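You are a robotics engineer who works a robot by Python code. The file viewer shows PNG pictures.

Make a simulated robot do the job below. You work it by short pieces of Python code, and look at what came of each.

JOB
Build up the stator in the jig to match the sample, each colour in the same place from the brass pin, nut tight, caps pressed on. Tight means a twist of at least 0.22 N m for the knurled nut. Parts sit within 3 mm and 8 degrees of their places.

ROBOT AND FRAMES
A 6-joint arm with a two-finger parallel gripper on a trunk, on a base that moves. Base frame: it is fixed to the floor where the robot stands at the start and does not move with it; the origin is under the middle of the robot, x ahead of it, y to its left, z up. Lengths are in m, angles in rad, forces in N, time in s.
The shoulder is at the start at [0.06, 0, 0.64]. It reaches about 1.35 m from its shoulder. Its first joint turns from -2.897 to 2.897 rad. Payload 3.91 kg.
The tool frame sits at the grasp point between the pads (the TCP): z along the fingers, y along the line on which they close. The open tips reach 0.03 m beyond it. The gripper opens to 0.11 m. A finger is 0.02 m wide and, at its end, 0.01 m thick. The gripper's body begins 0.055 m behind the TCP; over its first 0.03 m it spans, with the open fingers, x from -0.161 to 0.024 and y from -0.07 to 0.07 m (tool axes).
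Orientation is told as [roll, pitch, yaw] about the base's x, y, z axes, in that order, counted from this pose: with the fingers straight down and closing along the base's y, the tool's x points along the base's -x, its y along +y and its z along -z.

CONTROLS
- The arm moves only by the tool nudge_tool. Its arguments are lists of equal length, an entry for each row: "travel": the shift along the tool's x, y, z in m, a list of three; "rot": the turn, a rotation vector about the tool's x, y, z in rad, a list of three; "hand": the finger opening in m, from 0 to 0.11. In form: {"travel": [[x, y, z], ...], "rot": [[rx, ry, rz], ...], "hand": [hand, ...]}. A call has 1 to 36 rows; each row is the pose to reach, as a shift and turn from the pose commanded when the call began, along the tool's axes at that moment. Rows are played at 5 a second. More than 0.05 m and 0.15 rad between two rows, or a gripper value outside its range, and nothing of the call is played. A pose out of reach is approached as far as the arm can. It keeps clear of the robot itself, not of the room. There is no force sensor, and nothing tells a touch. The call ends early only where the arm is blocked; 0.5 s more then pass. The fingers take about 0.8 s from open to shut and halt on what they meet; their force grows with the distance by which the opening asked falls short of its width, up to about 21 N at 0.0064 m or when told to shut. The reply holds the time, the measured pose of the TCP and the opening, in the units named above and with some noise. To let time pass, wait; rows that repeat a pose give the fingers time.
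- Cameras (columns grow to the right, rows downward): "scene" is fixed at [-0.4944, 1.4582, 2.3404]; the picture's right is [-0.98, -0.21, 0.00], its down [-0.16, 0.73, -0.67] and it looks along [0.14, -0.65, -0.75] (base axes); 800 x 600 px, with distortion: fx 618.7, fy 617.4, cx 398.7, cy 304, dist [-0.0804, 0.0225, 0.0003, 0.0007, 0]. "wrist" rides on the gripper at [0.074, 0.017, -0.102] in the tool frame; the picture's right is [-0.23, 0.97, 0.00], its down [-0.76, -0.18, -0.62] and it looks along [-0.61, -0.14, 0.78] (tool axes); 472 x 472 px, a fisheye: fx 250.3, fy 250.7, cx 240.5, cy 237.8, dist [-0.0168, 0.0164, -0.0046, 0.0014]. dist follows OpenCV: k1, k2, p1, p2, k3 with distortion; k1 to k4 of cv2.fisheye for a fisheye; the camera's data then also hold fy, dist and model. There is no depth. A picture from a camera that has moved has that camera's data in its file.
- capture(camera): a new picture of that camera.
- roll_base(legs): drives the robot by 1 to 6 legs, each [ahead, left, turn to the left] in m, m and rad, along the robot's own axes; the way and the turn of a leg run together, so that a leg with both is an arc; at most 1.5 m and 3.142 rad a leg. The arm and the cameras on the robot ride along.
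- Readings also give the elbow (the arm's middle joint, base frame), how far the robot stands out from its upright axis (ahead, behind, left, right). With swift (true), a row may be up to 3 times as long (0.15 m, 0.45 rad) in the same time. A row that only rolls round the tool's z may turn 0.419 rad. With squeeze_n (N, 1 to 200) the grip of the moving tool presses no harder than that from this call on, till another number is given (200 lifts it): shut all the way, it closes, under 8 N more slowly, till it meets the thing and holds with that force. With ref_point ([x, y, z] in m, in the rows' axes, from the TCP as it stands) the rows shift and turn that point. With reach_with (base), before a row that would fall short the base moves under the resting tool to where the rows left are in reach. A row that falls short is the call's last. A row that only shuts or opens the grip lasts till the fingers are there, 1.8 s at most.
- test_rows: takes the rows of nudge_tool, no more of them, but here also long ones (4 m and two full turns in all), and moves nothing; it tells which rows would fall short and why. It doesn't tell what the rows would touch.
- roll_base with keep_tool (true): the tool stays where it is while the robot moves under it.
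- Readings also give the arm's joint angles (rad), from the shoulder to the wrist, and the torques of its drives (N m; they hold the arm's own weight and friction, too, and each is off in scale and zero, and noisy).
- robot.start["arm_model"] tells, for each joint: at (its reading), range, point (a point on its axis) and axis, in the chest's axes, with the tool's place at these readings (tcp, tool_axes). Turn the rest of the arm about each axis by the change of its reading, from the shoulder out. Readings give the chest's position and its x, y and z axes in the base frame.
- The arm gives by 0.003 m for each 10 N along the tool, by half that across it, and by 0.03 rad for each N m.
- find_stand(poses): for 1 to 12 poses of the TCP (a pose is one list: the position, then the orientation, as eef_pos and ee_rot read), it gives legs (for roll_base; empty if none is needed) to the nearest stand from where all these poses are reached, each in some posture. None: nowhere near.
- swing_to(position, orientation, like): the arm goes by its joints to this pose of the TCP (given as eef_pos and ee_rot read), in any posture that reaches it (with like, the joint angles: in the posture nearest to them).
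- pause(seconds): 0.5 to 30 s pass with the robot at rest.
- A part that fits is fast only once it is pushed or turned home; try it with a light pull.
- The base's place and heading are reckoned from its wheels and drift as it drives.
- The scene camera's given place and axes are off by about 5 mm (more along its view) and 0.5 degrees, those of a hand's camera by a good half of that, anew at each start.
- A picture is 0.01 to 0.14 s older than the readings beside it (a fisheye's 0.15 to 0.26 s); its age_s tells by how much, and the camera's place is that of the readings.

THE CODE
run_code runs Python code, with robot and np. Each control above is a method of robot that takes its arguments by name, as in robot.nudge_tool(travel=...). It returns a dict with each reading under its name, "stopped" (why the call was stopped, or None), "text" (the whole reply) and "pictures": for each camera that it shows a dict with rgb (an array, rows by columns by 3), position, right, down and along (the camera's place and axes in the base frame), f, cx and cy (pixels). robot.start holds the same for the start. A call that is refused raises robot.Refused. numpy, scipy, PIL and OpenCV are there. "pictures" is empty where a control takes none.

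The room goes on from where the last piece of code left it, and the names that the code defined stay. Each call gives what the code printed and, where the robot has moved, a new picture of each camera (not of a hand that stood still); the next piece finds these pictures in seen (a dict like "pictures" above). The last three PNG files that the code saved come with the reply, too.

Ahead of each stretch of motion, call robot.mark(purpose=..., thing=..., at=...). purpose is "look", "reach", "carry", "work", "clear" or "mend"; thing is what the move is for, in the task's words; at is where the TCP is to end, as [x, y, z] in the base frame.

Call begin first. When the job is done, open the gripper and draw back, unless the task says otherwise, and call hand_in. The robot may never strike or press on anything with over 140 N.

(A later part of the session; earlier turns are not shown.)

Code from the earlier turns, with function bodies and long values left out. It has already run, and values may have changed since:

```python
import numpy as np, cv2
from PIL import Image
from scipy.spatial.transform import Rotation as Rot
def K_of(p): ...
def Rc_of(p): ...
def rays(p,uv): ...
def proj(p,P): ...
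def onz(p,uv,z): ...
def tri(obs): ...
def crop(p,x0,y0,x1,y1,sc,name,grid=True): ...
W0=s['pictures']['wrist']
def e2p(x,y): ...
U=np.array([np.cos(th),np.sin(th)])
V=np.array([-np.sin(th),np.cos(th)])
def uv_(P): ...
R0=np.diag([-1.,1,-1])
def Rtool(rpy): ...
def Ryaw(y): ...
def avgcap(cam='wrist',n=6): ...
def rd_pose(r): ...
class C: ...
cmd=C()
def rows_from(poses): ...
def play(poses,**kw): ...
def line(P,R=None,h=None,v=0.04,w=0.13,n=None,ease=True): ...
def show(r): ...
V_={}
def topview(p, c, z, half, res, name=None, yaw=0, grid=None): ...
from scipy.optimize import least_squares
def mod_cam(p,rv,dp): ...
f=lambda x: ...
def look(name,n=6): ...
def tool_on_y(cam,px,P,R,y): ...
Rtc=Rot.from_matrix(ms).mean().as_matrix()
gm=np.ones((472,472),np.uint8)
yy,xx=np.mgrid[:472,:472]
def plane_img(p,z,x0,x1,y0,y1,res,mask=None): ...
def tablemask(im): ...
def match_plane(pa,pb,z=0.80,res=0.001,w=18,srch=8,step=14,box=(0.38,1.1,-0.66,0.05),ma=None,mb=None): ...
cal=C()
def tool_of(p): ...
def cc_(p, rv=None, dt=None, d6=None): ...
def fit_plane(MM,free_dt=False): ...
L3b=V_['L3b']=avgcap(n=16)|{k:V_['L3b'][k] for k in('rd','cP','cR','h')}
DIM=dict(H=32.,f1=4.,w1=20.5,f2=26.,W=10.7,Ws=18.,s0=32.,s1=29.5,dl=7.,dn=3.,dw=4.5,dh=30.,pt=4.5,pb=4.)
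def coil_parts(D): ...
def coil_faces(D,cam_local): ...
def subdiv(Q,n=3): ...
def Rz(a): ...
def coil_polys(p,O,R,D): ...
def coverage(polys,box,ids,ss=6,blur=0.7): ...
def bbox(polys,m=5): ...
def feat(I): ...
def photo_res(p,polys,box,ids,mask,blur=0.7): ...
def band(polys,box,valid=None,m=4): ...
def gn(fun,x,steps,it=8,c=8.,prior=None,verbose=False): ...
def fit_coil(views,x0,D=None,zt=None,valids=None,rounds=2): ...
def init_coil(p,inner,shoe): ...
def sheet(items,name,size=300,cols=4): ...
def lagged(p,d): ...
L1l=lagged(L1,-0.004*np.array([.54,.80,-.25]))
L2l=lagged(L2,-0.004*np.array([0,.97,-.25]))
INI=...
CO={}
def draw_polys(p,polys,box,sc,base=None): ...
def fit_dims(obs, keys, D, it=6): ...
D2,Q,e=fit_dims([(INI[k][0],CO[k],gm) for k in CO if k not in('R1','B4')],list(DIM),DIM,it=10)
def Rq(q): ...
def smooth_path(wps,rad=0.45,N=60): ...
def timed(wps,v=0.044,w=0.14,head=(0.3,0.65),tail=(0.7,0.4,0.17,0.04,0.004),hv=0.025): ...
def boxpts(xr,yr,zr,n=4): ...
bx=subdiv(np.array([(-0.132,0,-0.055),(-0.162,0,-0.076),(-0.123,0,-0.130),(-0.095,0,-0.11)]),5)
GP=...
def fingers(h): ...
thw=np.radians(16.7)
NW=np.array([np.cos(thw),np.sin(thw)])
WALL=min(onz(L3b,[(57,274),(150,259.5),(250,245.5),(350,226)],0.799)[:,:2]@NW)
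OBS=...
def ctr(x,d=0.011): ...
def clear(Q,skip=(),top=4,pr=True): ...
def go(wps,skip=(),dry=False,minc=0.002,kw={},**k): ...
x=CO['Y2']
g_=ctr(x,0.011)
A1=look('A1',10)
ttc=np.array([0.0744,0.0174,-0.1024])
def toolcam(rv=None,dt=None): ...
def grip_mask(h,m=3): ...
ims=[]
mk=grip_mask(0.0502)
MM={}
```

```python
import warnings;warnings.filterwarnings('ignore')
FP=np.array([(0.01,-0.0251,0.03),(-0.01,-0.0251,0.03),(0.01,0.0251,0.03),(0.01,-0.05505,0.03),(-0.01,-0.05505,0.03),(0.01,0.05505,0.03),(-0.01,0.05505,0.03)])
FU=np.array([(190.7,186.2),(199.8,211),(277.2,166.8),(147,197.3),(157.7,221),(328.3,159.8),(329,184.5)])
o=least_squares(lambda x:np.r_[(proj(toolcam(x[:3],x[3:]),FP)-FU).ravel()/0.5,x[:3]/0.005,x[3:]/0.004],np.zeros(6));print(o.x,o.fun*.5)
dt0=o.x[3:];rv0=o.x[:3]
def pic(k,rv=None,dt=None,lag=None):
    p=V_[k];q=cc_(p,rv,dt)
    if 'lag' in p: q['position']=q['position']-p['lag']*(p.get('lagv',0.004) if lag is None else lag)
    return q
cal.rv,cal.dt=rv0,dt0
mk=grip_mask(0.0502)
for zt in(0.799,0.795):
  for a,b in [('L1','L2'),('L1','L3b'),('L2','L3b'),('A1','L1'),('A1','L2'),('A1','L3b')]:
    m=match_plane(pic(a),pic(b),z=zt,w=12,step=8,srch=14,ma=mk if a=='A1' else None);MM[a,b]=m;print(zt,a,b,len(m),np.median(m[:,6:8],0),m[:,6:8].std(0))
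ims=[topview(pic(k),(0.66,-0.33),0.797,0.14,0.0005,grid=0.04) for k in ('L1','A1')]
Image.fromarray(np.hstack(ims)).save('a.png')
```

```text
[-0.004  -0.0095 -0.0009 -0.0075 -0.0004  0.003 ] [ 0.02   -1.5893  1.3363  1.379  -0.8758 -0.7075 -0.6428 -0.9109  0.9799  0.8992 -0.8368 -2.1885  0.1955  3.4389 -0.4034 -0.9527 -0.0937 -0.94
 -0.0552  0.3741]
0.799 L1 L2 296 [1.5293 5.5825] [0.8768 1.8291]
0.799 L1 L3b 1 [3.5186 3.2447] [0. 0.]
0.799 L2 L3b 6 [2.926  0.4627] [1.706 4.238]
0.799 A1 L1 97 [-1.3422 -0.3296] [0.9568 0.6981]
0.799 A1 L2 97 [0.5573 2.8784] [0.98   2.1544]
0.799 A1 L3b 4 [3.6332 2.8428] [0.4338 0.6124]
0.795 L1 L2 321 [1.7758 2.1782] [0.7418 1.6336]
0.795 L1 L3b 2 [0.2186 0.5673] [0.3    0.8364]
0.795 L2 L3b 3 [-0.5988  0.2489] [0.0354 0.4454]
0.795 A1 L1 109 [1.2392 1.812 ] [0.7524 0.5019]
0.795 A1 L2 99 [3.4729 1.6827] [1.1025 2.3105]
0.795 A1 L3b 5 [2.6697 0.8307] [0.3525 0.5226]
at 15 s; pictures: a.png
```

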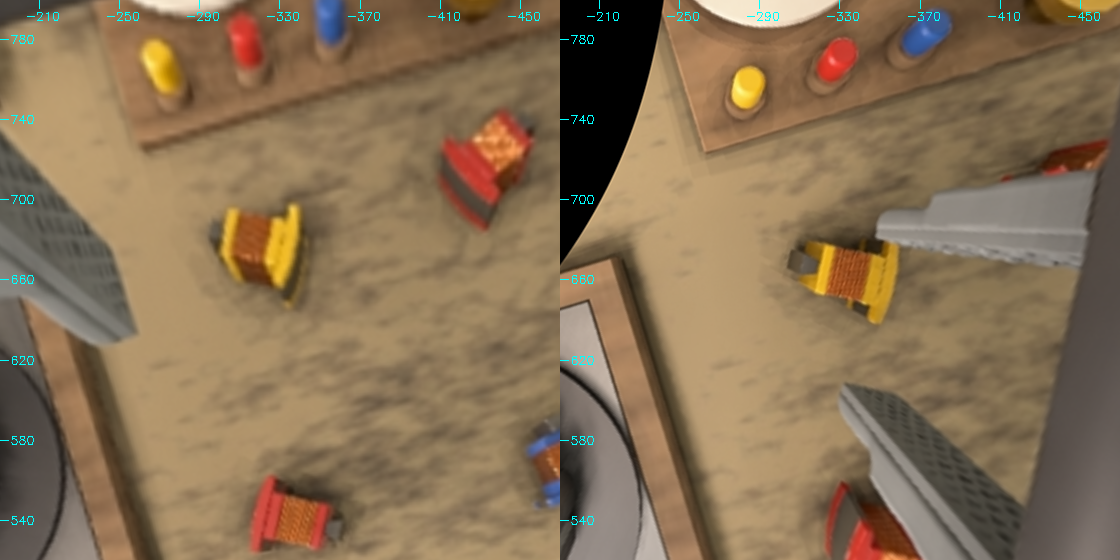

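```python
def ba(MM,extra=None,sp=0.0003,sr=0.0007,pr=True):
    names=sorted({k for ab in MM for k in ab});lagn=[k for k in names if 'lag' in V_[k]]
    def cams(x):
        out={}
        for i,k in enumerate(names):
            q=cc_(V_[k],x[:3],x[3:6],x[7+len(lagn)+6*i:][:6])
            if k in lagn:q['position']=q['position']-V_[k]['lag']*x[7+lagn.index(k)]
            out[k]=q
        return out
    def f(x):
        cs=cams(x);out=[]
        for (a,b),m in MM.items():
            if len(m)==0: continue
            A,B=cs[a],cs[b];Pa=onz(A,m[:,:2],x[6]);Pb=onz(B,m[:,2:4],x[6])
            sg=np.hypot(np.linalg.norm(Pa-A['position'],axis=1),np.linalg.norm(Pb-B['position'],axis=1))/250*0.15
            out.append(((Pa-Pb)[:,:2]/sg[:,None]).ravel()*min(1,np.sqrt(25/len(m))))
        d=x[7+len(lagn):].reshape(-1,6);sc=np.array([3 if k in lagn else 1 for k in names])[:,None]
        return np.r_[np.concatenate(out),x[:3]/0.006,x[3:6]/0.004,(x[7:7+len(lagn)]-0.004)/0.003,(d[:,:3]/sp/sc).ravel(),(d[:,3:]/sr/sc).ravel(),[] if extra is None else extra(x)]
    x0=np.r_[cal.rv,cal.dt,cal.zt,[0.004]*len(lagn),np.zeros(6*len(names))]
    o=least_squares(f,x0,loss='soft_l1',x_scale=0.001);x=o.x;sd=np.sqrt(np.diag(np.linalg.inv(o.jac.T@o.jac)))
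    if pr:
        print('rv',x[:3],sd[:3],'\ndt',x[3:6],sd[3:6],'\nzt',x[6],sd[6],'lag',x[7:7+len(lagn)]);cs=cams(x)
        for i,k in enumerate(names): print(k,x[7+len(lagn)+6*i:][:6]*1000)
        for (a,b),m in MM.items():
            if len(m): d=(onz(cs[a],m[:,:2],x[6])-onz(cs[b],m[:,2:4],x[6]))[:,:2]*1000;print(a,b,len(m),np.median(d,0),1.5*np.median(np.abs(d-np.median(d,0)),0))
    return x,cams(x),lagn
x,cs,lagn=ba(MM)
tc=toolcam(x[:3],x[3:6])
for P,u in zip(FP,FU):
    d=rays(tc,u)[0];t=(P[1]-tc['position'][1])/d[1];print(P,'on y',tc['position']+t*d,'on z',onz(tc,u,0.03)[0])
```

```text
rv [ 0.0032 -0.0066  0.0012] [0.0012 0.0015 0.0029] 
dt [-0.0066  0.0015 -0.    ] [0.0005 0.0004 0.004 ] 
zt 0.8005893428479427 0.004105719424507505 lag [0.0008 0.0029]
A1 [-0.004  -0.0114 -0.0921  0.0711 -0.3926 -0.1022]
L1 [ 0.2971 -0.0463 -0.3542 -0.3347 -5.2662  0.8893]
L2 [-0.0122  0.2822  1.0366 -3.7624 -1.15    1.4772]
L3b [-0.0261 -0.0134  0.0499 -0.0484  0.0381 -0.1496]
L1 L2 321 [ 0.0169 -0.0276] [0.1075 0.152 ]
L1 L3b 2 [ 0.458  -1.3244] [0.1726 1.4674]
L2 L3b 3 [0.0528 0.0303] [0.0971 0.0346]
A1 L1 109 [ 0.0245 -0.0213] [0.1572 0.176 ]
A1 L2 99 [-0.0227 -0.0135] [0.1265 0.2484]
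A1 L3b 5 [-0.1836 -0.012 ] [0.4785 0.5062]
[ 0.01   -0.0251  0.03  ] on y [ 0.0097 -0.0251  0.0284] on z [ 0.009  -0.0256  0.03  ]
[-0.01   -0.0251  0.03  ] on y [-0.008  -0.0251  0.0279] on z [-0.0092 -0.0258  0.03  ]
[0.01   0.0251 0.03  ] on y [0.0207 0.0251 0.0047] on z [0.0096 0.0266 0.03  ]
[ 0.01   -0.0551  0.03  ] on y [ 0.01   -0.0551  0.0285] on z [ 0.0093 -0.0559  0.03  ]
[-0.01   -0.0551  0.03  ] on y [-0.0082 -0.0551  0.0275] on z [-0.0096 -0.0564  0.03  ]
[0.01   0.0551 0.03  ] on y [0.0118 0.0551 0.0229] on z [0.0087 0.0571 0.03  ]
[-0.01    0.0551  0.03  ] on y [-0.0047  0.0551  0.0246] on z [-0.0078  0.0566  0.03  ]
at 15 s; pictures: none, as the robot has not moved
```

```python
def set_cal(x,cs):
    cal.rv,cal.dt,cal.zt=x[:3].copy(),x[3:6].copy(),x[6];CS.update(cs)
CS={}
exz=lambda x:[(x[5]-0.0025)/0.0002]
x,cs,lagn=ba(MM,exz,pr=False);set_cal(x,cs);print(x[:7])
mk=grip_mask(0.0502,2)
VIEW={'R4':'L1','B3':'L1','Y4':'L1','Y3':'L1','R3':'L1','Y2':'L1','R2':'L2','B4':'L3b','R1':'L3b','B2':'L3b','B1':'L3b','Y1':'L3b'}
for k in CO:
    p,a,b=INI[k];p=CS[VIEW[k]];x0=init_coil(p,a,b);x0[2]=CO[k][2];CO[k],e=fit_coil([p],x0,rounds=3)
xa,e=fit_coil([CS['A1']],CO['Y2'],valids=[mk],rounds=3);print(CO['Y2'],xa,e)
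x2,e=fit_coil([CS['L2']],CO['Y2'],rounds=3);print(x2,e)
obs=[(CS['A1'],xa,mk)]*3+[(CS['L2'],x2,gm)]+[(CS['L1'],CO[k],gm) for k in('R4','B3','Y4','Y3','R3','Y2')]
D2,Q,e=fit_dims(obs,list(DIM),DIM,it=12);print({k:round(float(v),1) for k,v in D2.items()},e);print(Q[[0,3,9]])
sheet([(p,coil_polys(p,np.r_[q[:2],cal.zt],Rz(q[2]),D2)) for (p,_,_),q in list(zip(obs,Q))[2:6]],'a.png',size=600,cols=2)
```

```text
[ 0.0032 -0.0066  0.0012 -0.0066  0.0015  0.0025  0.7981]
[ 0.6702 -0.309  -1.7889] [ 0.6705 -0.3091 -1.7877] 4.730129
[ 0.671  -0.3093 -1.8148] 4.0305037
{'H': 28.7, 'f1': 5.2, 'w1': 20.4, 'f2': 26.2, 'W': 10.3, 'Ws': 17.3, 's0': 32.5, 's1': 30.1, 'dl': 6.6, 'dn': 2.6, 'dw': 5.2, 'dh': 25.8, 'pt': 5.2, 'pb': 8.7} 4.226745470243467
[[ 0.6704 -0.3094 -1.7863]
 [ 0.6711 -0.3096 -1.8079]
 [ 0.6705 -0.309  -1.7843]]
at 15 s; pictures: a.png
```

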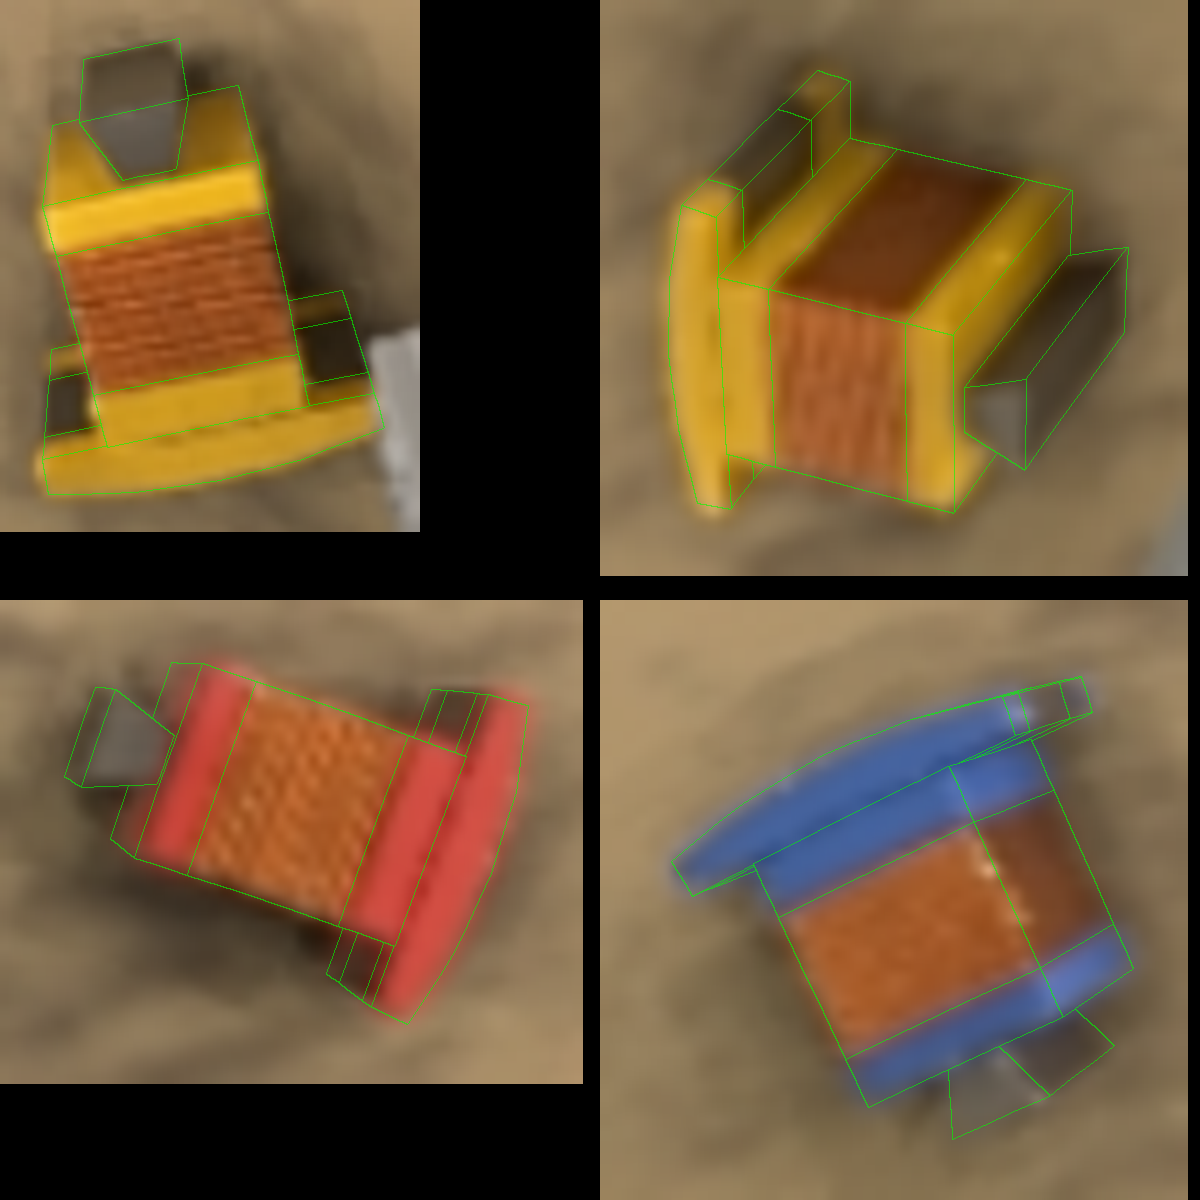

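```python
from scipy.ndimage import map_coordinates
DIM.update({k:float(v) for k,v in D2.items()});DIM.update(Wc=10.0,rc=0.8,H=29.5,W=10.6)
def coil_parts(D):
    def rect(a,b,w): return np.array([(a,-w),(b,-w),(b,w),(a,w)])
    H=D['H'];ys=np.linspace(-D['Ws'],D['Ws'],5)
    shoe=np.array([(D['f2'],-D['Ws']+0.4)]+[(D['s0']-(D['s0']-D['s1'])*(y/D['Ws'])**2,y) for y in ys]+[(D['f2'],D['Ws']-0.4)])
    dove=np.array([(-D['dl'],-D['dw']),(0,-D['dn']),(0,D['dn']),(-D['dl'],D['dw'])])
    return [((-D['dl'],0),[(dove,0,D['dh'],'s')]),((0,D['f1']),[(rect(0,D['f1'],D['W']),0,H,'p')]),((D['f1'],D['w1']),[(rect(D['f1'],D['w1'],D['Wc']),D['rc'],H-D['rc'],'c')]),
            ((D['w1'],D['f2']),[(rect(D['w1'],D['f2'],D['W']),0,H,'p')]),((D['f2'],D['s0']),[(shoe,0,D['pb'],'p'),(shoe,D['pb'],H-D['pt'],'s'),(shoe,H-D['pt'],H,'p')])]
D2,Q,e=fit_dims(obs,list(DIM),DIM,it=12);print({k:round(float(v),1) for k,v in D2.items()},e);print(Q[[0,3,9]])
DIM.update({k:float(v) for k,v in D2.items()});CO['Y2']=Q[0]
# hub: x,y,z,yaw, r_in, r_out(apothem), half neck, half inner
HUB=np.array([0.559,-0.159,0.848,np.radians(2),0.0385,0.0455,0.0035,0.0052])
def hub_edges(hb,n=3):
    x,y,z,a,ri,ro,wn,wi=hb;E=[];N=[];ID=[];t=ro*np.tan(np.pi/12)
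    segs=[((ro,-t),(ro,-wn)),((ro,-wn),(ri,-wi)),((ri,-wi),(ri,wi)),((ri,wi),(ro,wn)),((ro,wn),(ro,t))]
    for k in range(12):
        R=Rz(a+k*np.pi/6)[:2,:2]
        for j,(p0,p1) in enumerate(segs):
            p0,p1=np.array(p0),np.array(p1);d=p1-p0;nn=np.array([d[1],-d[0]])/np.linalg.norm(d)
            for s_ in np.linspace(0.27,0.73,n): E.append(np.r_[R@(p0+d*s_)+[x,y],z]);N.append(np.r_[R@nn,0]);ID.append((k,j))
    return np.array(E),np.array(N),np.array(ID)
def find_edges(p,E,N,valid,srch=3.,sign=-1,thr=6,G=None):
    u=proj(p,E);T=np.cross([0,0,1.],N);tt=proj(p,E+T*1e-4)-u;n=np.c_[tt[:,1],-tt[:,0]];n/=np.linalg.norm(n,axis=1)[:,None];n*=np.sign(((proj(p,E+N*1e-4)-u)*n).sum(1))[:,None]
    if G is None:G=p['f32'].mean(2)
    ss=np.arange(-srch-1,srch+1.01,0.25);S=u[:,None]+n[:,None]*ss[None,:,None]
    pr=map_coordinates(G,[S[...,1],S[...,0]],order=3,mode='nearest');gr=(pr[:,4:]-pr[:,:-4]);gr=np.abs(gr) if sign==0 else gr*sign;s2=ss[2:-2]
    ok=map_coordinates(valid,[S[...,1],S[...,0]],order=0,cval=0).min(1)>0
    i=gr[:,1:-1].argmax(1)+1;ar=np.arange(len(u));a,b,c=gr[ar,i-1],gr[ar,i],gr[ar,i+1];off=s2[i]+0.25*np.clip((a-c)/(2*(a-2*b+c)-1e-9),-1,1)
    ok&=(b>thr)&(b>=a)&(b>=c);return u+n*off[:,None],n,ok,b
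def fit_hub(views,hb,free,valids,srchs=(5,3,2,1.5),sel=None):
    hb=hb.copy()
    for sr in srchs:
        E,N,ID=hub_edges(hb);ms=[find_edges(p,E,N,v,sr,thr=12) for p,v in zip(views,valids)]
        if sel is not None: ms=[(u,n,ok&sel(ID),b) for u,n,ok,b in ms]
        def f(x):
            h=hb.copy();h[free]=x;E,_,_=hub_edges(h);return np.concatenate([((proj(p,E)-u)*n).sum(1)[ok] for p,(u,n,ok,b) in zip(views,ms)])
        o=least_squares(f,hb[free],loss='cauchy',f_scale=0.3,x_scale=0.001);hb[free]=o.x
    return hb,o.fun,ms
def draw_hub(p,hb,ms,box,sc,name):
    a=crop(p,*box,sc,name,grid=False);E,N,_=hub_edges(hb,5)
    for u in proj(p,E): cv2.circle(a,tuple(np.round((u-box[:2]+.5)*sc-.5).astype(int)),1,(0,255,0),-1)
    if ms is not None:
        for u in ms[0][ms[2]]: cv2.circle(a,tuple(np.round((u-box[:2]+.5)*sc-.5).astype(int)),2,(255,0,0),-1)
    Image.fromarray(a).save(name);return a
print('stud',tri([(CS['L2'],(255,115.5)),(CS['L1'],(444.5,147))]),'pin',tri([(CS['L2'],(245.3,73.5)),(CS['L1'],(440,119))]))
hb,_,_=fit_hub([CS['L2']],HUB,[0,1,3],[gm],srchs=(8,5,3))
hb,res,ms=fit_hub([CS['L2'],CS['L1']],hb,list(range(8)),[gm,gm]);print(hb,np.degrees(hb[3]),len(res),np.median(np.abs(res)))
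draw_hub(CS['L2'],hb,ms[0],(185,40,325,170),7,'a.png');draw_hub(CS['L1'],hb,ms[1],(370,85,465,180),9,'b.png');draw_hub(CS['A1'],hb,None,(0,0,130,170),6,'c.png');
```

```text
{'H': 29.4, 'f1': 5.0, 'w1': 20.2, 'f2': 26.0, 'W': 10.5, 'Ws': 17.2, 's0': 32.2, 's1': 29.7, 'dl': 6.7, 'dn': 2.5, 'dw': 5.2, 'dh': 25.9, 'pt': 5.3, 'pb': 8.7, 'Wc': 10.0, 'rc': 0.8} 4.203626272164782
[[ 0.6704 -0.3094 -1.7876]
 [ 0.671  -0.3097 -1.8151]
 [ 0.6703 -0.3092 -1.781 ]]
stud (array([ 0.5599, -0.1585,  0.8875]), [array([-0. ,  0.5]), array([ 0.1, -0.3])]) pin (array([ 0.5331, -0.1666,  0.8748]), [array([-0.,  0.]), array([ 0., -0.])])
[ 0.5606 -0.1582  0.8494  0.0343  0.0383  0.0453  0.0033  0.0054] 1.9677355805253451 356 0.11700993421812203
at 15 s; pictures: a.png, b.png, c.png
```

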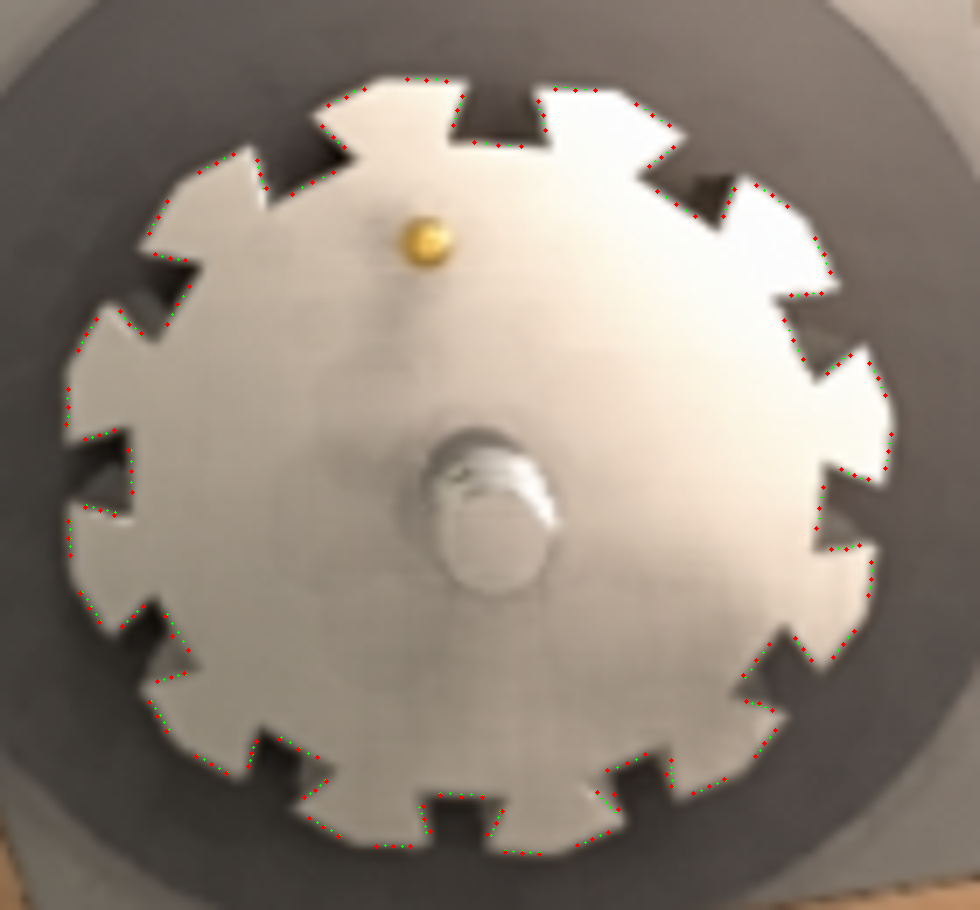

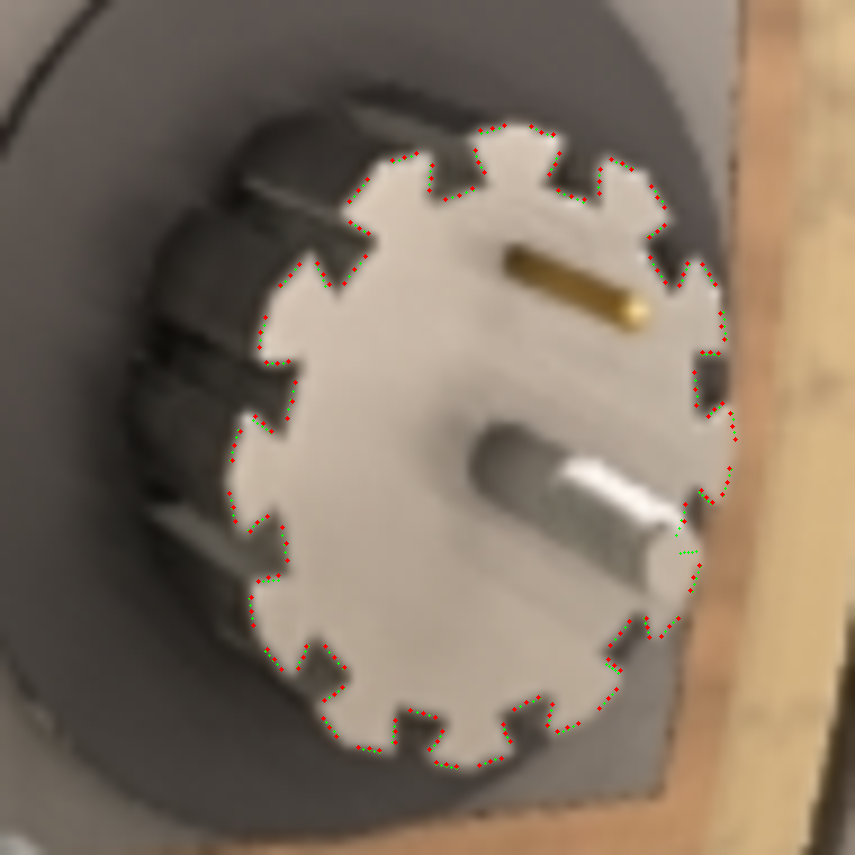

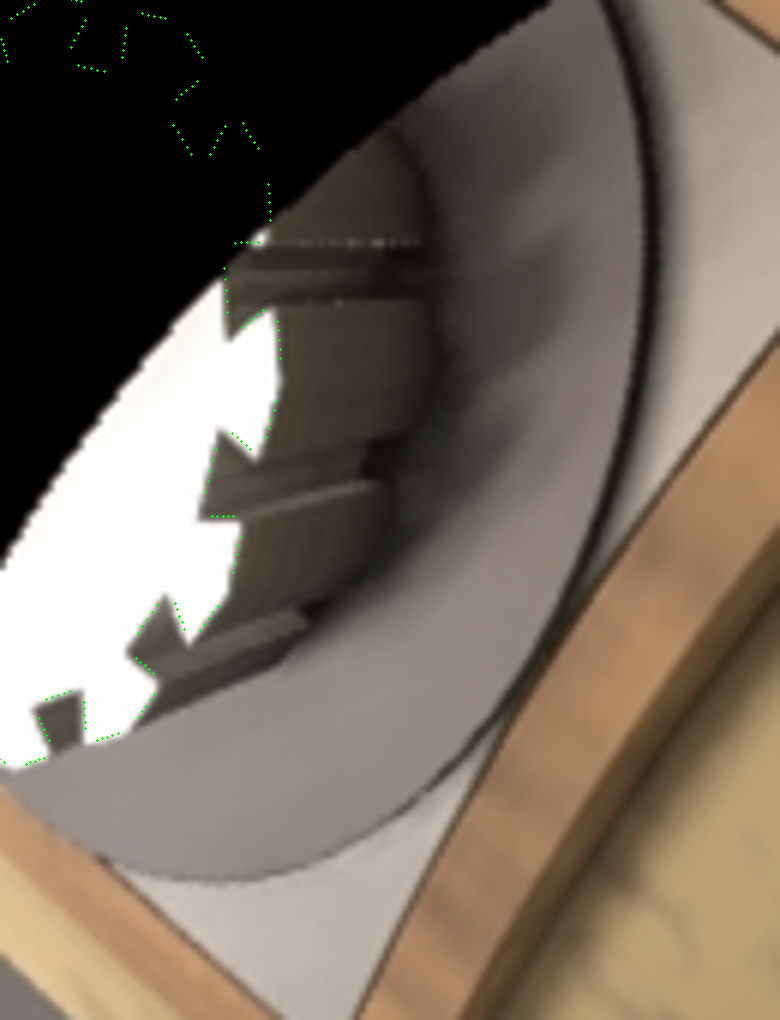

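```python
HUB=hb.copy()
def zdown(p,top,bot,zt):
    P=onz(p,top,zt)[0];zs=np.linspace(zt-0.06,zt+0.06,2401);u=proj(p,np.c_[np.tile(P[:2],(len(zs),1)),zs]);d=np.linalg.norm(u-bot,axis=1);return P,zs[d.argmin()],d.min()
for t_,b_ in [((278/6-.5,311/6-.5),(424/6-.5,298/6-.5)),((241/6-.5,522/6-.5),(388/6-.5,484/6-.5)),((157/6-.5,686/6-.5),(312/6-.5,625/6-.5))]: print(zdown(CS['A1'],t_,b_,HUB[2]))
# sample ring
p=CS['L3b'];vm=gm.copy();cv2.circle(vm,(289,117),64,0,-1);cv2.circle(vm,(346,124),16,0,-1);cv2.circle(vm,(322,160),18,0,-1)
def ring_polys(p,x):
    out=[];cs_=[]
    for k in range(12):
        a=x[3]+k*np.pi/6;O=np.array([x[0]+x[4]*np.cos(a),x[1]+x[4]*np.sin(a),x[2]]);cs_.append((-np.linalg.norm(O[:2]+0.015*np.array([np.cos(a),np.sin(a)])-p['position'][:2]),k,O,a))
    for _,k,O,a in sorted(cs_,key=lambda t:t[0]): out+=[((k,)+i,c,u) for i,c,u in coil_polys(p,O,Rz(a),DIM) if i[-1]=='t' or c!='s']
    return out
def top_edges_ring(x):
    E=[];N=[];D=DIM
    for k in range(12):
        a=x[3]+k*np.pi/6;R=Rz(a);O=np.array([x[0]+x[4]*np.cos(a),x[1]+x[4]*np.sin(a),x[2]])
        for y in np.linspace(-7,7,5): E.append(O+R@np.array([D['w1'],y,D['H']-0.4])/1000);N.append(R@[1,0,0])
        for y in np.linspace(-12,12,5): E.append(O+R@np.array([D['s0']-(D['s0']-D['s1'])*(y/D['Ws'])**2,y,D['H']])/1000);N.append(R@[1,0,0])
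        for sg in(1,-1):
            for X in(27.2,28.5): E.append(O+R@np.array([X,sg*(D['Ws']-.2),D['H']])/1000);N.append(R@[0,sg,0])
    return np.array(E),np.array(N)
x=np.array([0.797,-0.086,0.855,np.radians(2),0.046])
box=(180,15,390,215)
for rd in range(2):
    mk_=band(ring_polys(p,x),box,vm,2);ids={}
    def cov_res(x):
        pl=[(((i[0],c,i[-1]=='t')),c,u) for i,c,u in ring_polys(p,x)];return photo_res(p,pl,box,ids,mk_)
    x,e=gn(cov_res,x,[3e-4,3e-4,6e-4,0.005,3e-4],it=8);print(x,e)
SAMP=x;Image.fromarray(draw_polys(p,ring_polys(p,x),box,5)).save('a.png')
```

```text
(array([ 0.5987, -0.1836,  0.8494]), np.float64(0.822676246369554), np.float64(0.7167382193967294))
(array([ 0.5808, -0.1983,  0.8494]), np.float64(0.8216262463695541), np.float64(0.2534858449293363))
(array([ 0.5576, -0.2032,  0.8494]), np.float64(0.8190262463695541), np.float64(0.010933422984170644))
[ 0.7908 -0.0855  0.8571  0.0316  0.0448] 9.20746
[ 0.7908 -0.0855  0.857   0.0316  0.0448] 9.123498
at 15 s; pictures: a.png
```

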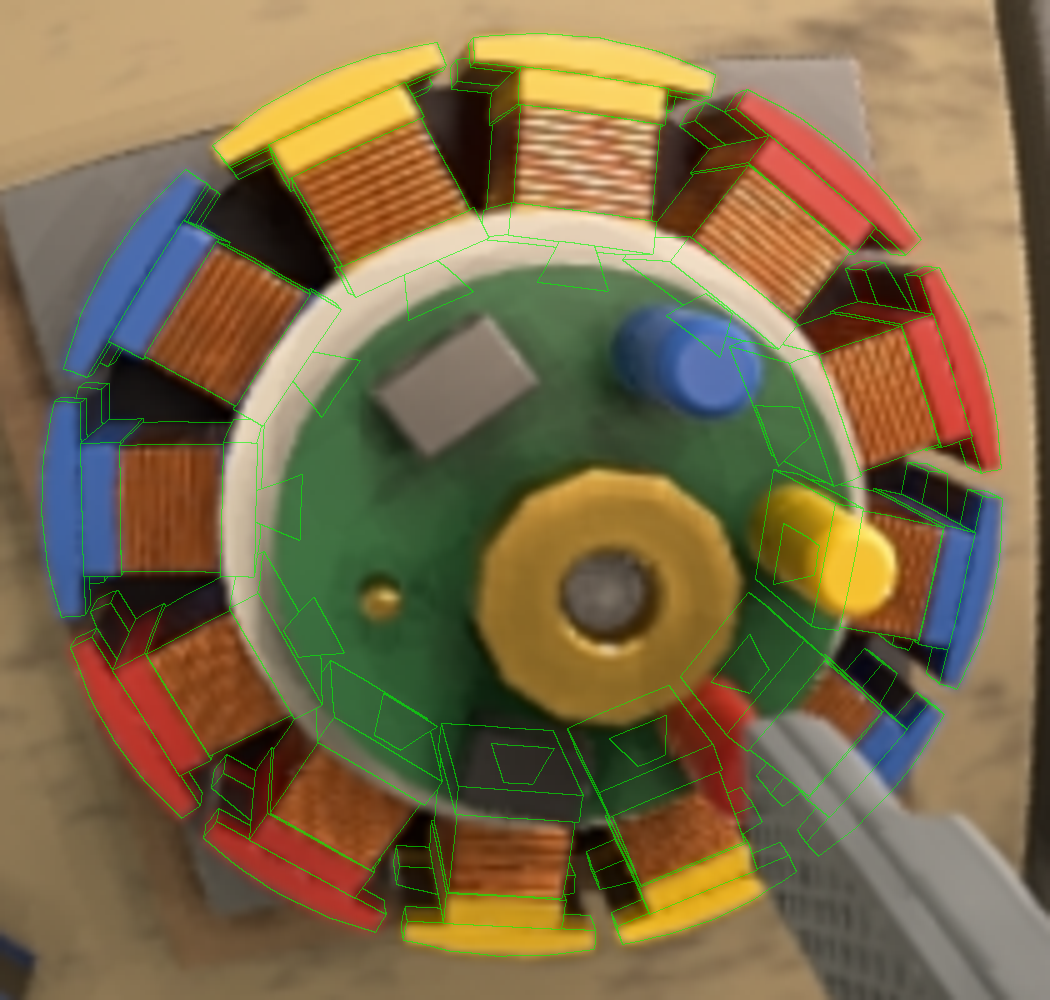

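```python
def q_of(P,R):
    e=Rot.from_matrix(R@R0.T).as_euler('xyz');return P,e
def offs(p):
    P,R=tool_of(p.get('raw',p));return P-p['cP'],Rot.from_matrix(R@p['cR'].T).as_rotvec()
def near(a,ref): return ref+(a-ref+np.pi)%(2*np.pi)-np.pi
for k in('L3b','A1'): print(k,offs(V_[k]))
OBS.update({'sample ring':(0.791,-0.0855,0.08,0.892),'sample top':(0.791,-0.0855,0.045,0.942),'stud':(0.5606,-0.1582,0.008,0.889),'pin':(0.5331,-0.1666,0.003,0.877),'hub':(0.5606,-0.1582,0.047,0.850)})
for k,x in CO.items(): OBS[k]=(*ctr(x,0.014),0.025,0.828)
GX=0.0128;GD=0.013
def grasp(k,p,flip=False,depth=GD,hopen=None):
    x=CO[k];dP,dr=offs(p);g=ctr(x,GX)-dP[:2];yaw=near(x[2]+(np.pi if flip else 0)-dr[2],cmd.q[3]);z=cal.zt+DIM['H']/1000-depth+0.03-dP[2];h=cmd.q[5] if hopen is None else hopen
    T,Q=timed([cmd.q,[*g,z+depth+0.008,yaw,0,h],[*g,z,yaw,0,h]],v=0.02,head=(0.5,),tail=(0.5,0.15,0.02));o=clear(Q[::6],(k,));assert o[0][1]>0.002
    T=np.vstack([T,np.r_[T[-1][:5],0]]);r=play([(q[:3],Rq(q),q[5]) for q in T]);cmd.q=T[-1].copy();show(r);return r
r=grasp('Y2',A1)
G1=look('G1',10);crop(G1,160,110,320,270,6,'a.png');
```

```text
L3b (array([-0.0001,  0.0016,  0.0002]), array([ 0.0025, -0.0012, -0.0005]))
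A1 (array([-0.0004,  0.0009,  0.0007]), array([ 0.001 , -0.0001, -0.0024]))
clear [(('fing', 'table'), 16), (('fing', 'capR'), 37), (('fing', 'capY'), 43), (('fing', 'capB'), 56)]
t 16.8 P [0.6664, -0.3216, 0.8439] rot [-0.002, 0.0, -1.786] open 0.0205 stop None dP(mm) [-1.6  1.3  0.2]
  q [0.18, -0.04, 0.0, 2.035, 0.002, 1.145, 1.609] tau [0.82, -19.06, -1.85, -19.71, 0.02, -0.05, -0.04]
G1 cam-in-read [ 0.0739  0.0174 -0.1027] cam-in-cmd [ 0.0748  0.0159 -0.1029] [-0.6053 -0.1414  0.7833] [-0.2264  0.974   0.0009]
at 17 s; pictures: scene, wrist, a.png
```

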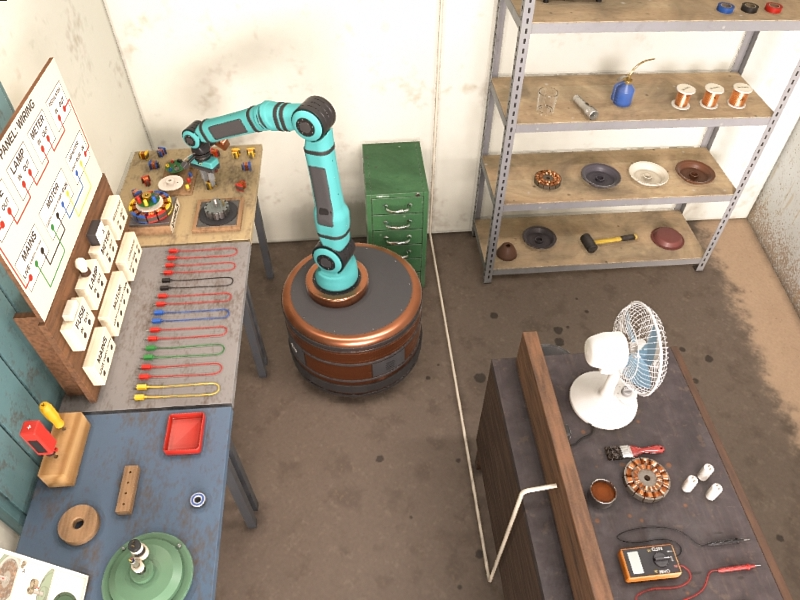

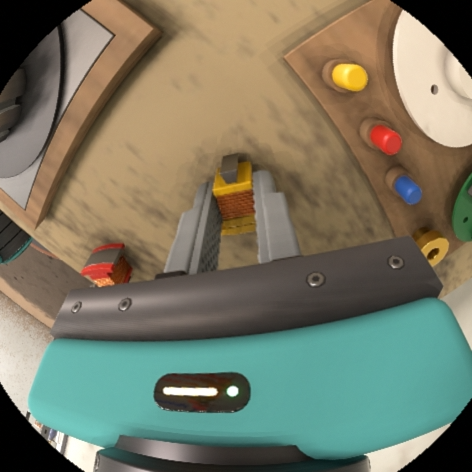

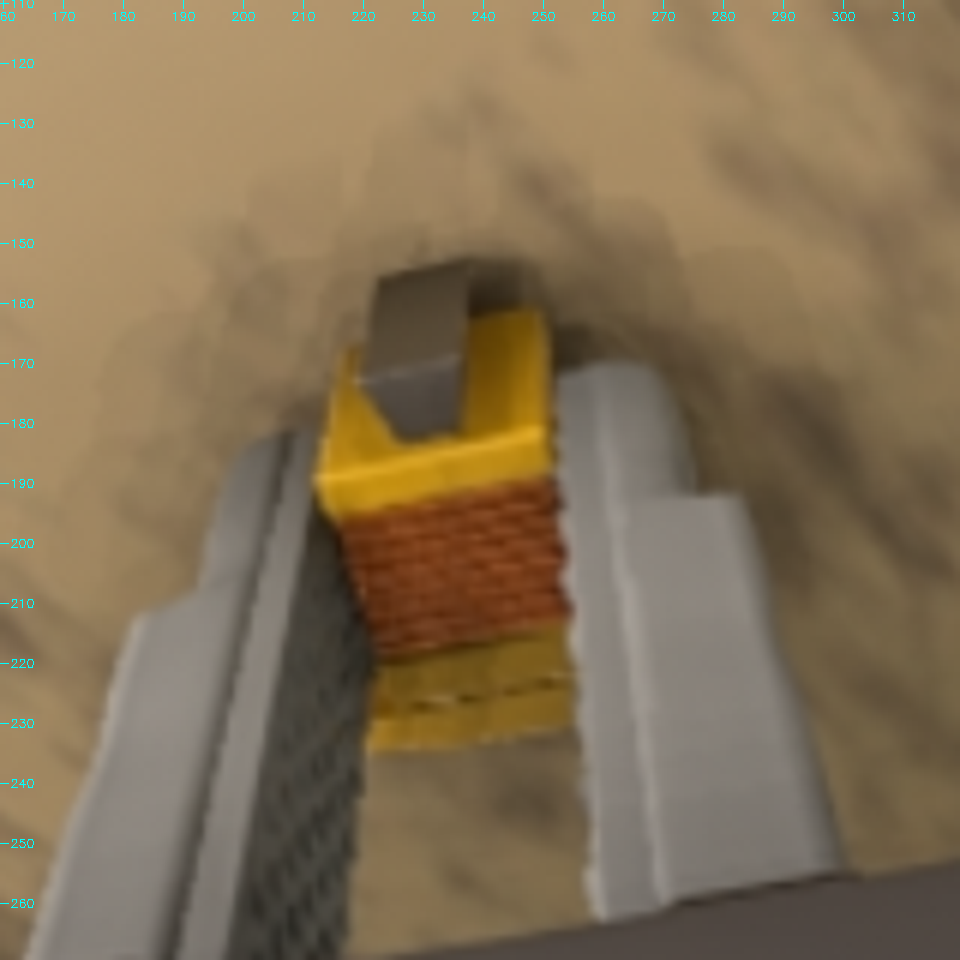

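```python
def hull_mask(p,X,m=0):
    g=np.zeros((472,472),np.uint8);cv2.fillPoly(g,[cv2.convexHull(np.round(proj(p,X)*16).astype(np.int32))],1,shift=4)
    return cv2.dilate(g,np.ones((2*m+1,2*m+1))) if m>0 else cv2.erode(g,np.ones((1-2*m,1-2*m))) if m<0 else g
def finger_masks(h,m=1):
    tc=toolcam();return [hull_mask(tc,boxpts((-0.0098,0.0098),(sg*h/2,sg*(h/2+0.0105)),(0.0,0.030),4),m)|hull_mask(tc,boxpts((-0.0105,0.0105),(sg*h/2,sg*(h/2+0.016)),(-0.055,0.014),4),m) for sg in(-1,1)]
bodym=np.ones((472,472),np.uint8);cv2.fillPoly(bodym,[np.array([(0,472),(0,330),(45,330),(66,276),(145,268),(360,236),(422,222),(445,245),(472,290),(472,472)])],0);bodym[np.hypot(xx-240.5,yy-237.8)>262]=0
# in-hand pose: x=[ox,oy,oz,pitch,yaw,roll] of the coil's grip point (X=GX,Z=H) in tool axes
def hand_T(x,flip=False):
    B=np.diag([1.,-1,-1]) if flip else np.diag([-1.,1,-1]);R=Rot.from_rotvec([0,x[3],0]).as_matrix()@Rot.from_rotvec([x[5],0,x[4]]).as_matrix()@B
    return x[:3]-R@np.array([GX,0,DIM['H']/1000]),R
def hand_pic(p):
    q=toolcam();q['f32'],q['rgb']=p['f32'],p['rgb'];return q
def fit_hand(p,x0,flip=False,sig=(0.004,0.0005,0.001,0.02,0.01,0.005),h=0.0207,extra=None,name=None,m=2):
    q=hand_pic(p);x=np.array(x0,float);pl=lambda x:coil_polys(q,*hand_T(x,flip),DIM)
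    fl,fr=finger_masks(h)
    for rd in range(2):
        O,R=hand_T(x,flip);body=hull_mask(q,O+boxpts((0,DIM['f2']),(-DIM['W'],DIM['W']),(DIM['H']-1,DIM['H']))@R.T/1000,-1)
        if flip: body|=hull_mask(q,O+boxpts((DIM['f2'],DIM['s0']),(-DIM['Ws'],DIM['Ws']),(0,DIM['H']))@R.T/1000,-1)
        else: body|=hull_mask(q,O+boxpts((0,1),(-DIM['W'],DIM['W']),(0,DIM['H']))@R.T/1000,-1)
        v=(bodym>0)&((fr==0)|((body>0)&flip))&((fl==0)|(body>0))
        if extra is not None: v&=extra>0
        box=bbox(pl(x));mk_=band(pl(x),box,v.astype(np.uint8),m);ids={}
        x,e=gn(lambda x:photo_res(q,pl(x),box,ids,mk_),x,[1.5e-4,1.5e-4,2e-4,0.01,0.01,0.01],prior=lambda x:(x-x0)/np.array(sig)*25)
    if name:
        a=draw_polys(q,pl(x),box,9);mm=np.kron(mk_,np.ones((9,9)))[...,None];Image.fromarray((a*(0.65+0.35*mm)).astype(np.uint8)).save(name)
    return x,e
g1=cc_(G1);Ow=np.r_[ctr(CO['Y2'],GX),cal.zt+DIM['H']/1000];x0=np.r_[g1['tR'].T@(Ow-g1['tP']),0,0,0];print(x0)
HX,e=fit_hand(G1,x0,name='a.png');print(HX,e)
print(fit_hand(G1,x0,sig=(0.01,0.01,0.01,0.1,0.1,0.1)))
R0C=0.0456;ZS=0.8205
def slot_pose(k,z,hb=None,r0=None):
    hb=HUB if hb is None else hb;a=hb[3]+k*np.pi/6;r0=R0C if r0 is None else r0;return np.array([hb[0]+r0*np.cos(a),hb[1]+r0*np.sin(a),z]),Rz(a)
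def tool_for(Ow,Rw,hx,flip=False):
    O,R=hand_T(hx,flip);Rt=Rw@R.T;return Ow-Rt@O,Rt
def yaw_tilt(Rt,ref):
    e=Rot.from_matrix(Rt@R0.T).as_euler('xyz');return near(e[2],ref),e[1],e[0]
P,Rt=tool_for(*slot_pose(9,HUB[2]+0.004),HX);print(P,yaw_tilt(Rt,cmd.q[3]))
```

```text
[0.0003 0.0011 0.0167 0.     0.     0.    ]
[-0.0017  0.0005  0.018  -0.0138 -0.0151 -0.004 ] 4.434259315077699
(array([-0.0023,  0.0003,  0.0191, -0.0151, -0.0258, -0.0135]), np.float64(4.3353957457395875))
[ 0.5622 -0.2151  0.9008] (np.float64(-1.5515918326236606), np.float64(0.013756399410544518), np.float64(-0.00398014416036141))
at 17 s; pictures: a.png
```

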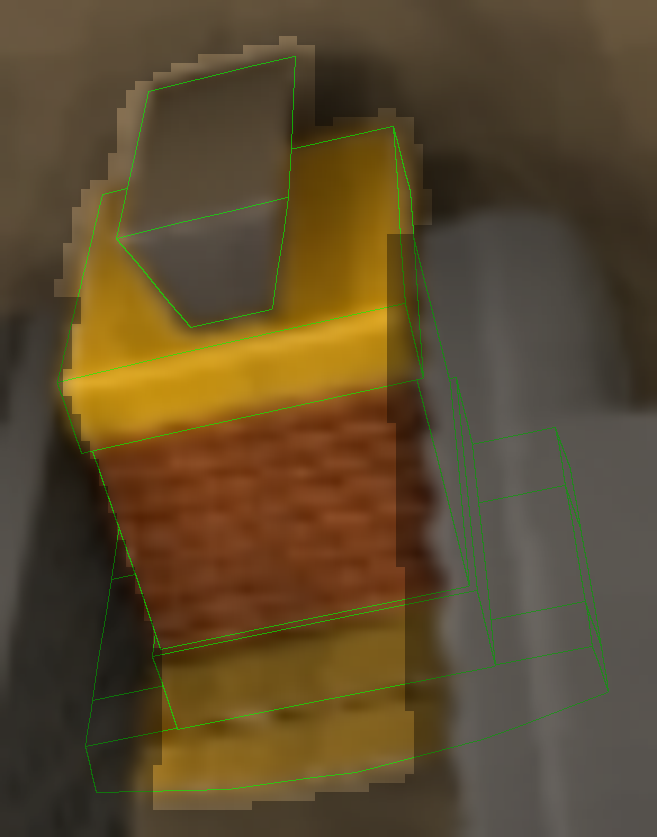

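```python
HX=np.array([-0.0009,0.0005,0.0168,0,-0.005,0])
P,Rt=tool_for(*slot_pose(9,HUB[2]+0.004),HX);dP,dr=offs(G1);yw=yaw_tilt(Rt,cmd.q[3])[0]-dr[2]
robot.mark(purpose='carry',thing='yellow coil',at=[P[0],P[1],P[2]-0.033])
del OBS['Y2'];q0=cmd.q.copy()
r=go([[q0[0],q0[1],0.895,q0[3],0,0],[*(P-dP+[0.002,-0.004,0.012]),yw,0,0],[*(P-dP),yw,0,0]],v=0.036)
H1=look('H1',12);crop(H1,140,20,340,250,5,'a.png');crop(H1,200,125,270,195,14,'b.png');
```

```text
clear [(('fing', 'table'), 16), (('fing', 'hub'), 19), (('fing', 'stud'), 40), (('fing', 'pin'), 42)]
t 19.2 P [0.5613, -0.2153, 0.8988] rot [-0.001, 0.004, -1.541] open 0.0205 stop None dP(mm) [-2.3  1.2 -0.4]
  q [-0.021, -0.258, 0.0, 2.133, 0.003, 1.267, 1.564] tau [0.36, -8.53, -1.55, -20.92, 0.07, -0.23, -0.01]
H1 cam-in-read [ 0.0739  0.0191 -0.1032] cam-in-cmd [ 0.0748  0.017  -0.1031] [-0.6039 -0.1425  0.7842] [-0.226   0.9741  0.003 ]
at 19 s; pictures: scene, wrist, a.png, b.png
```

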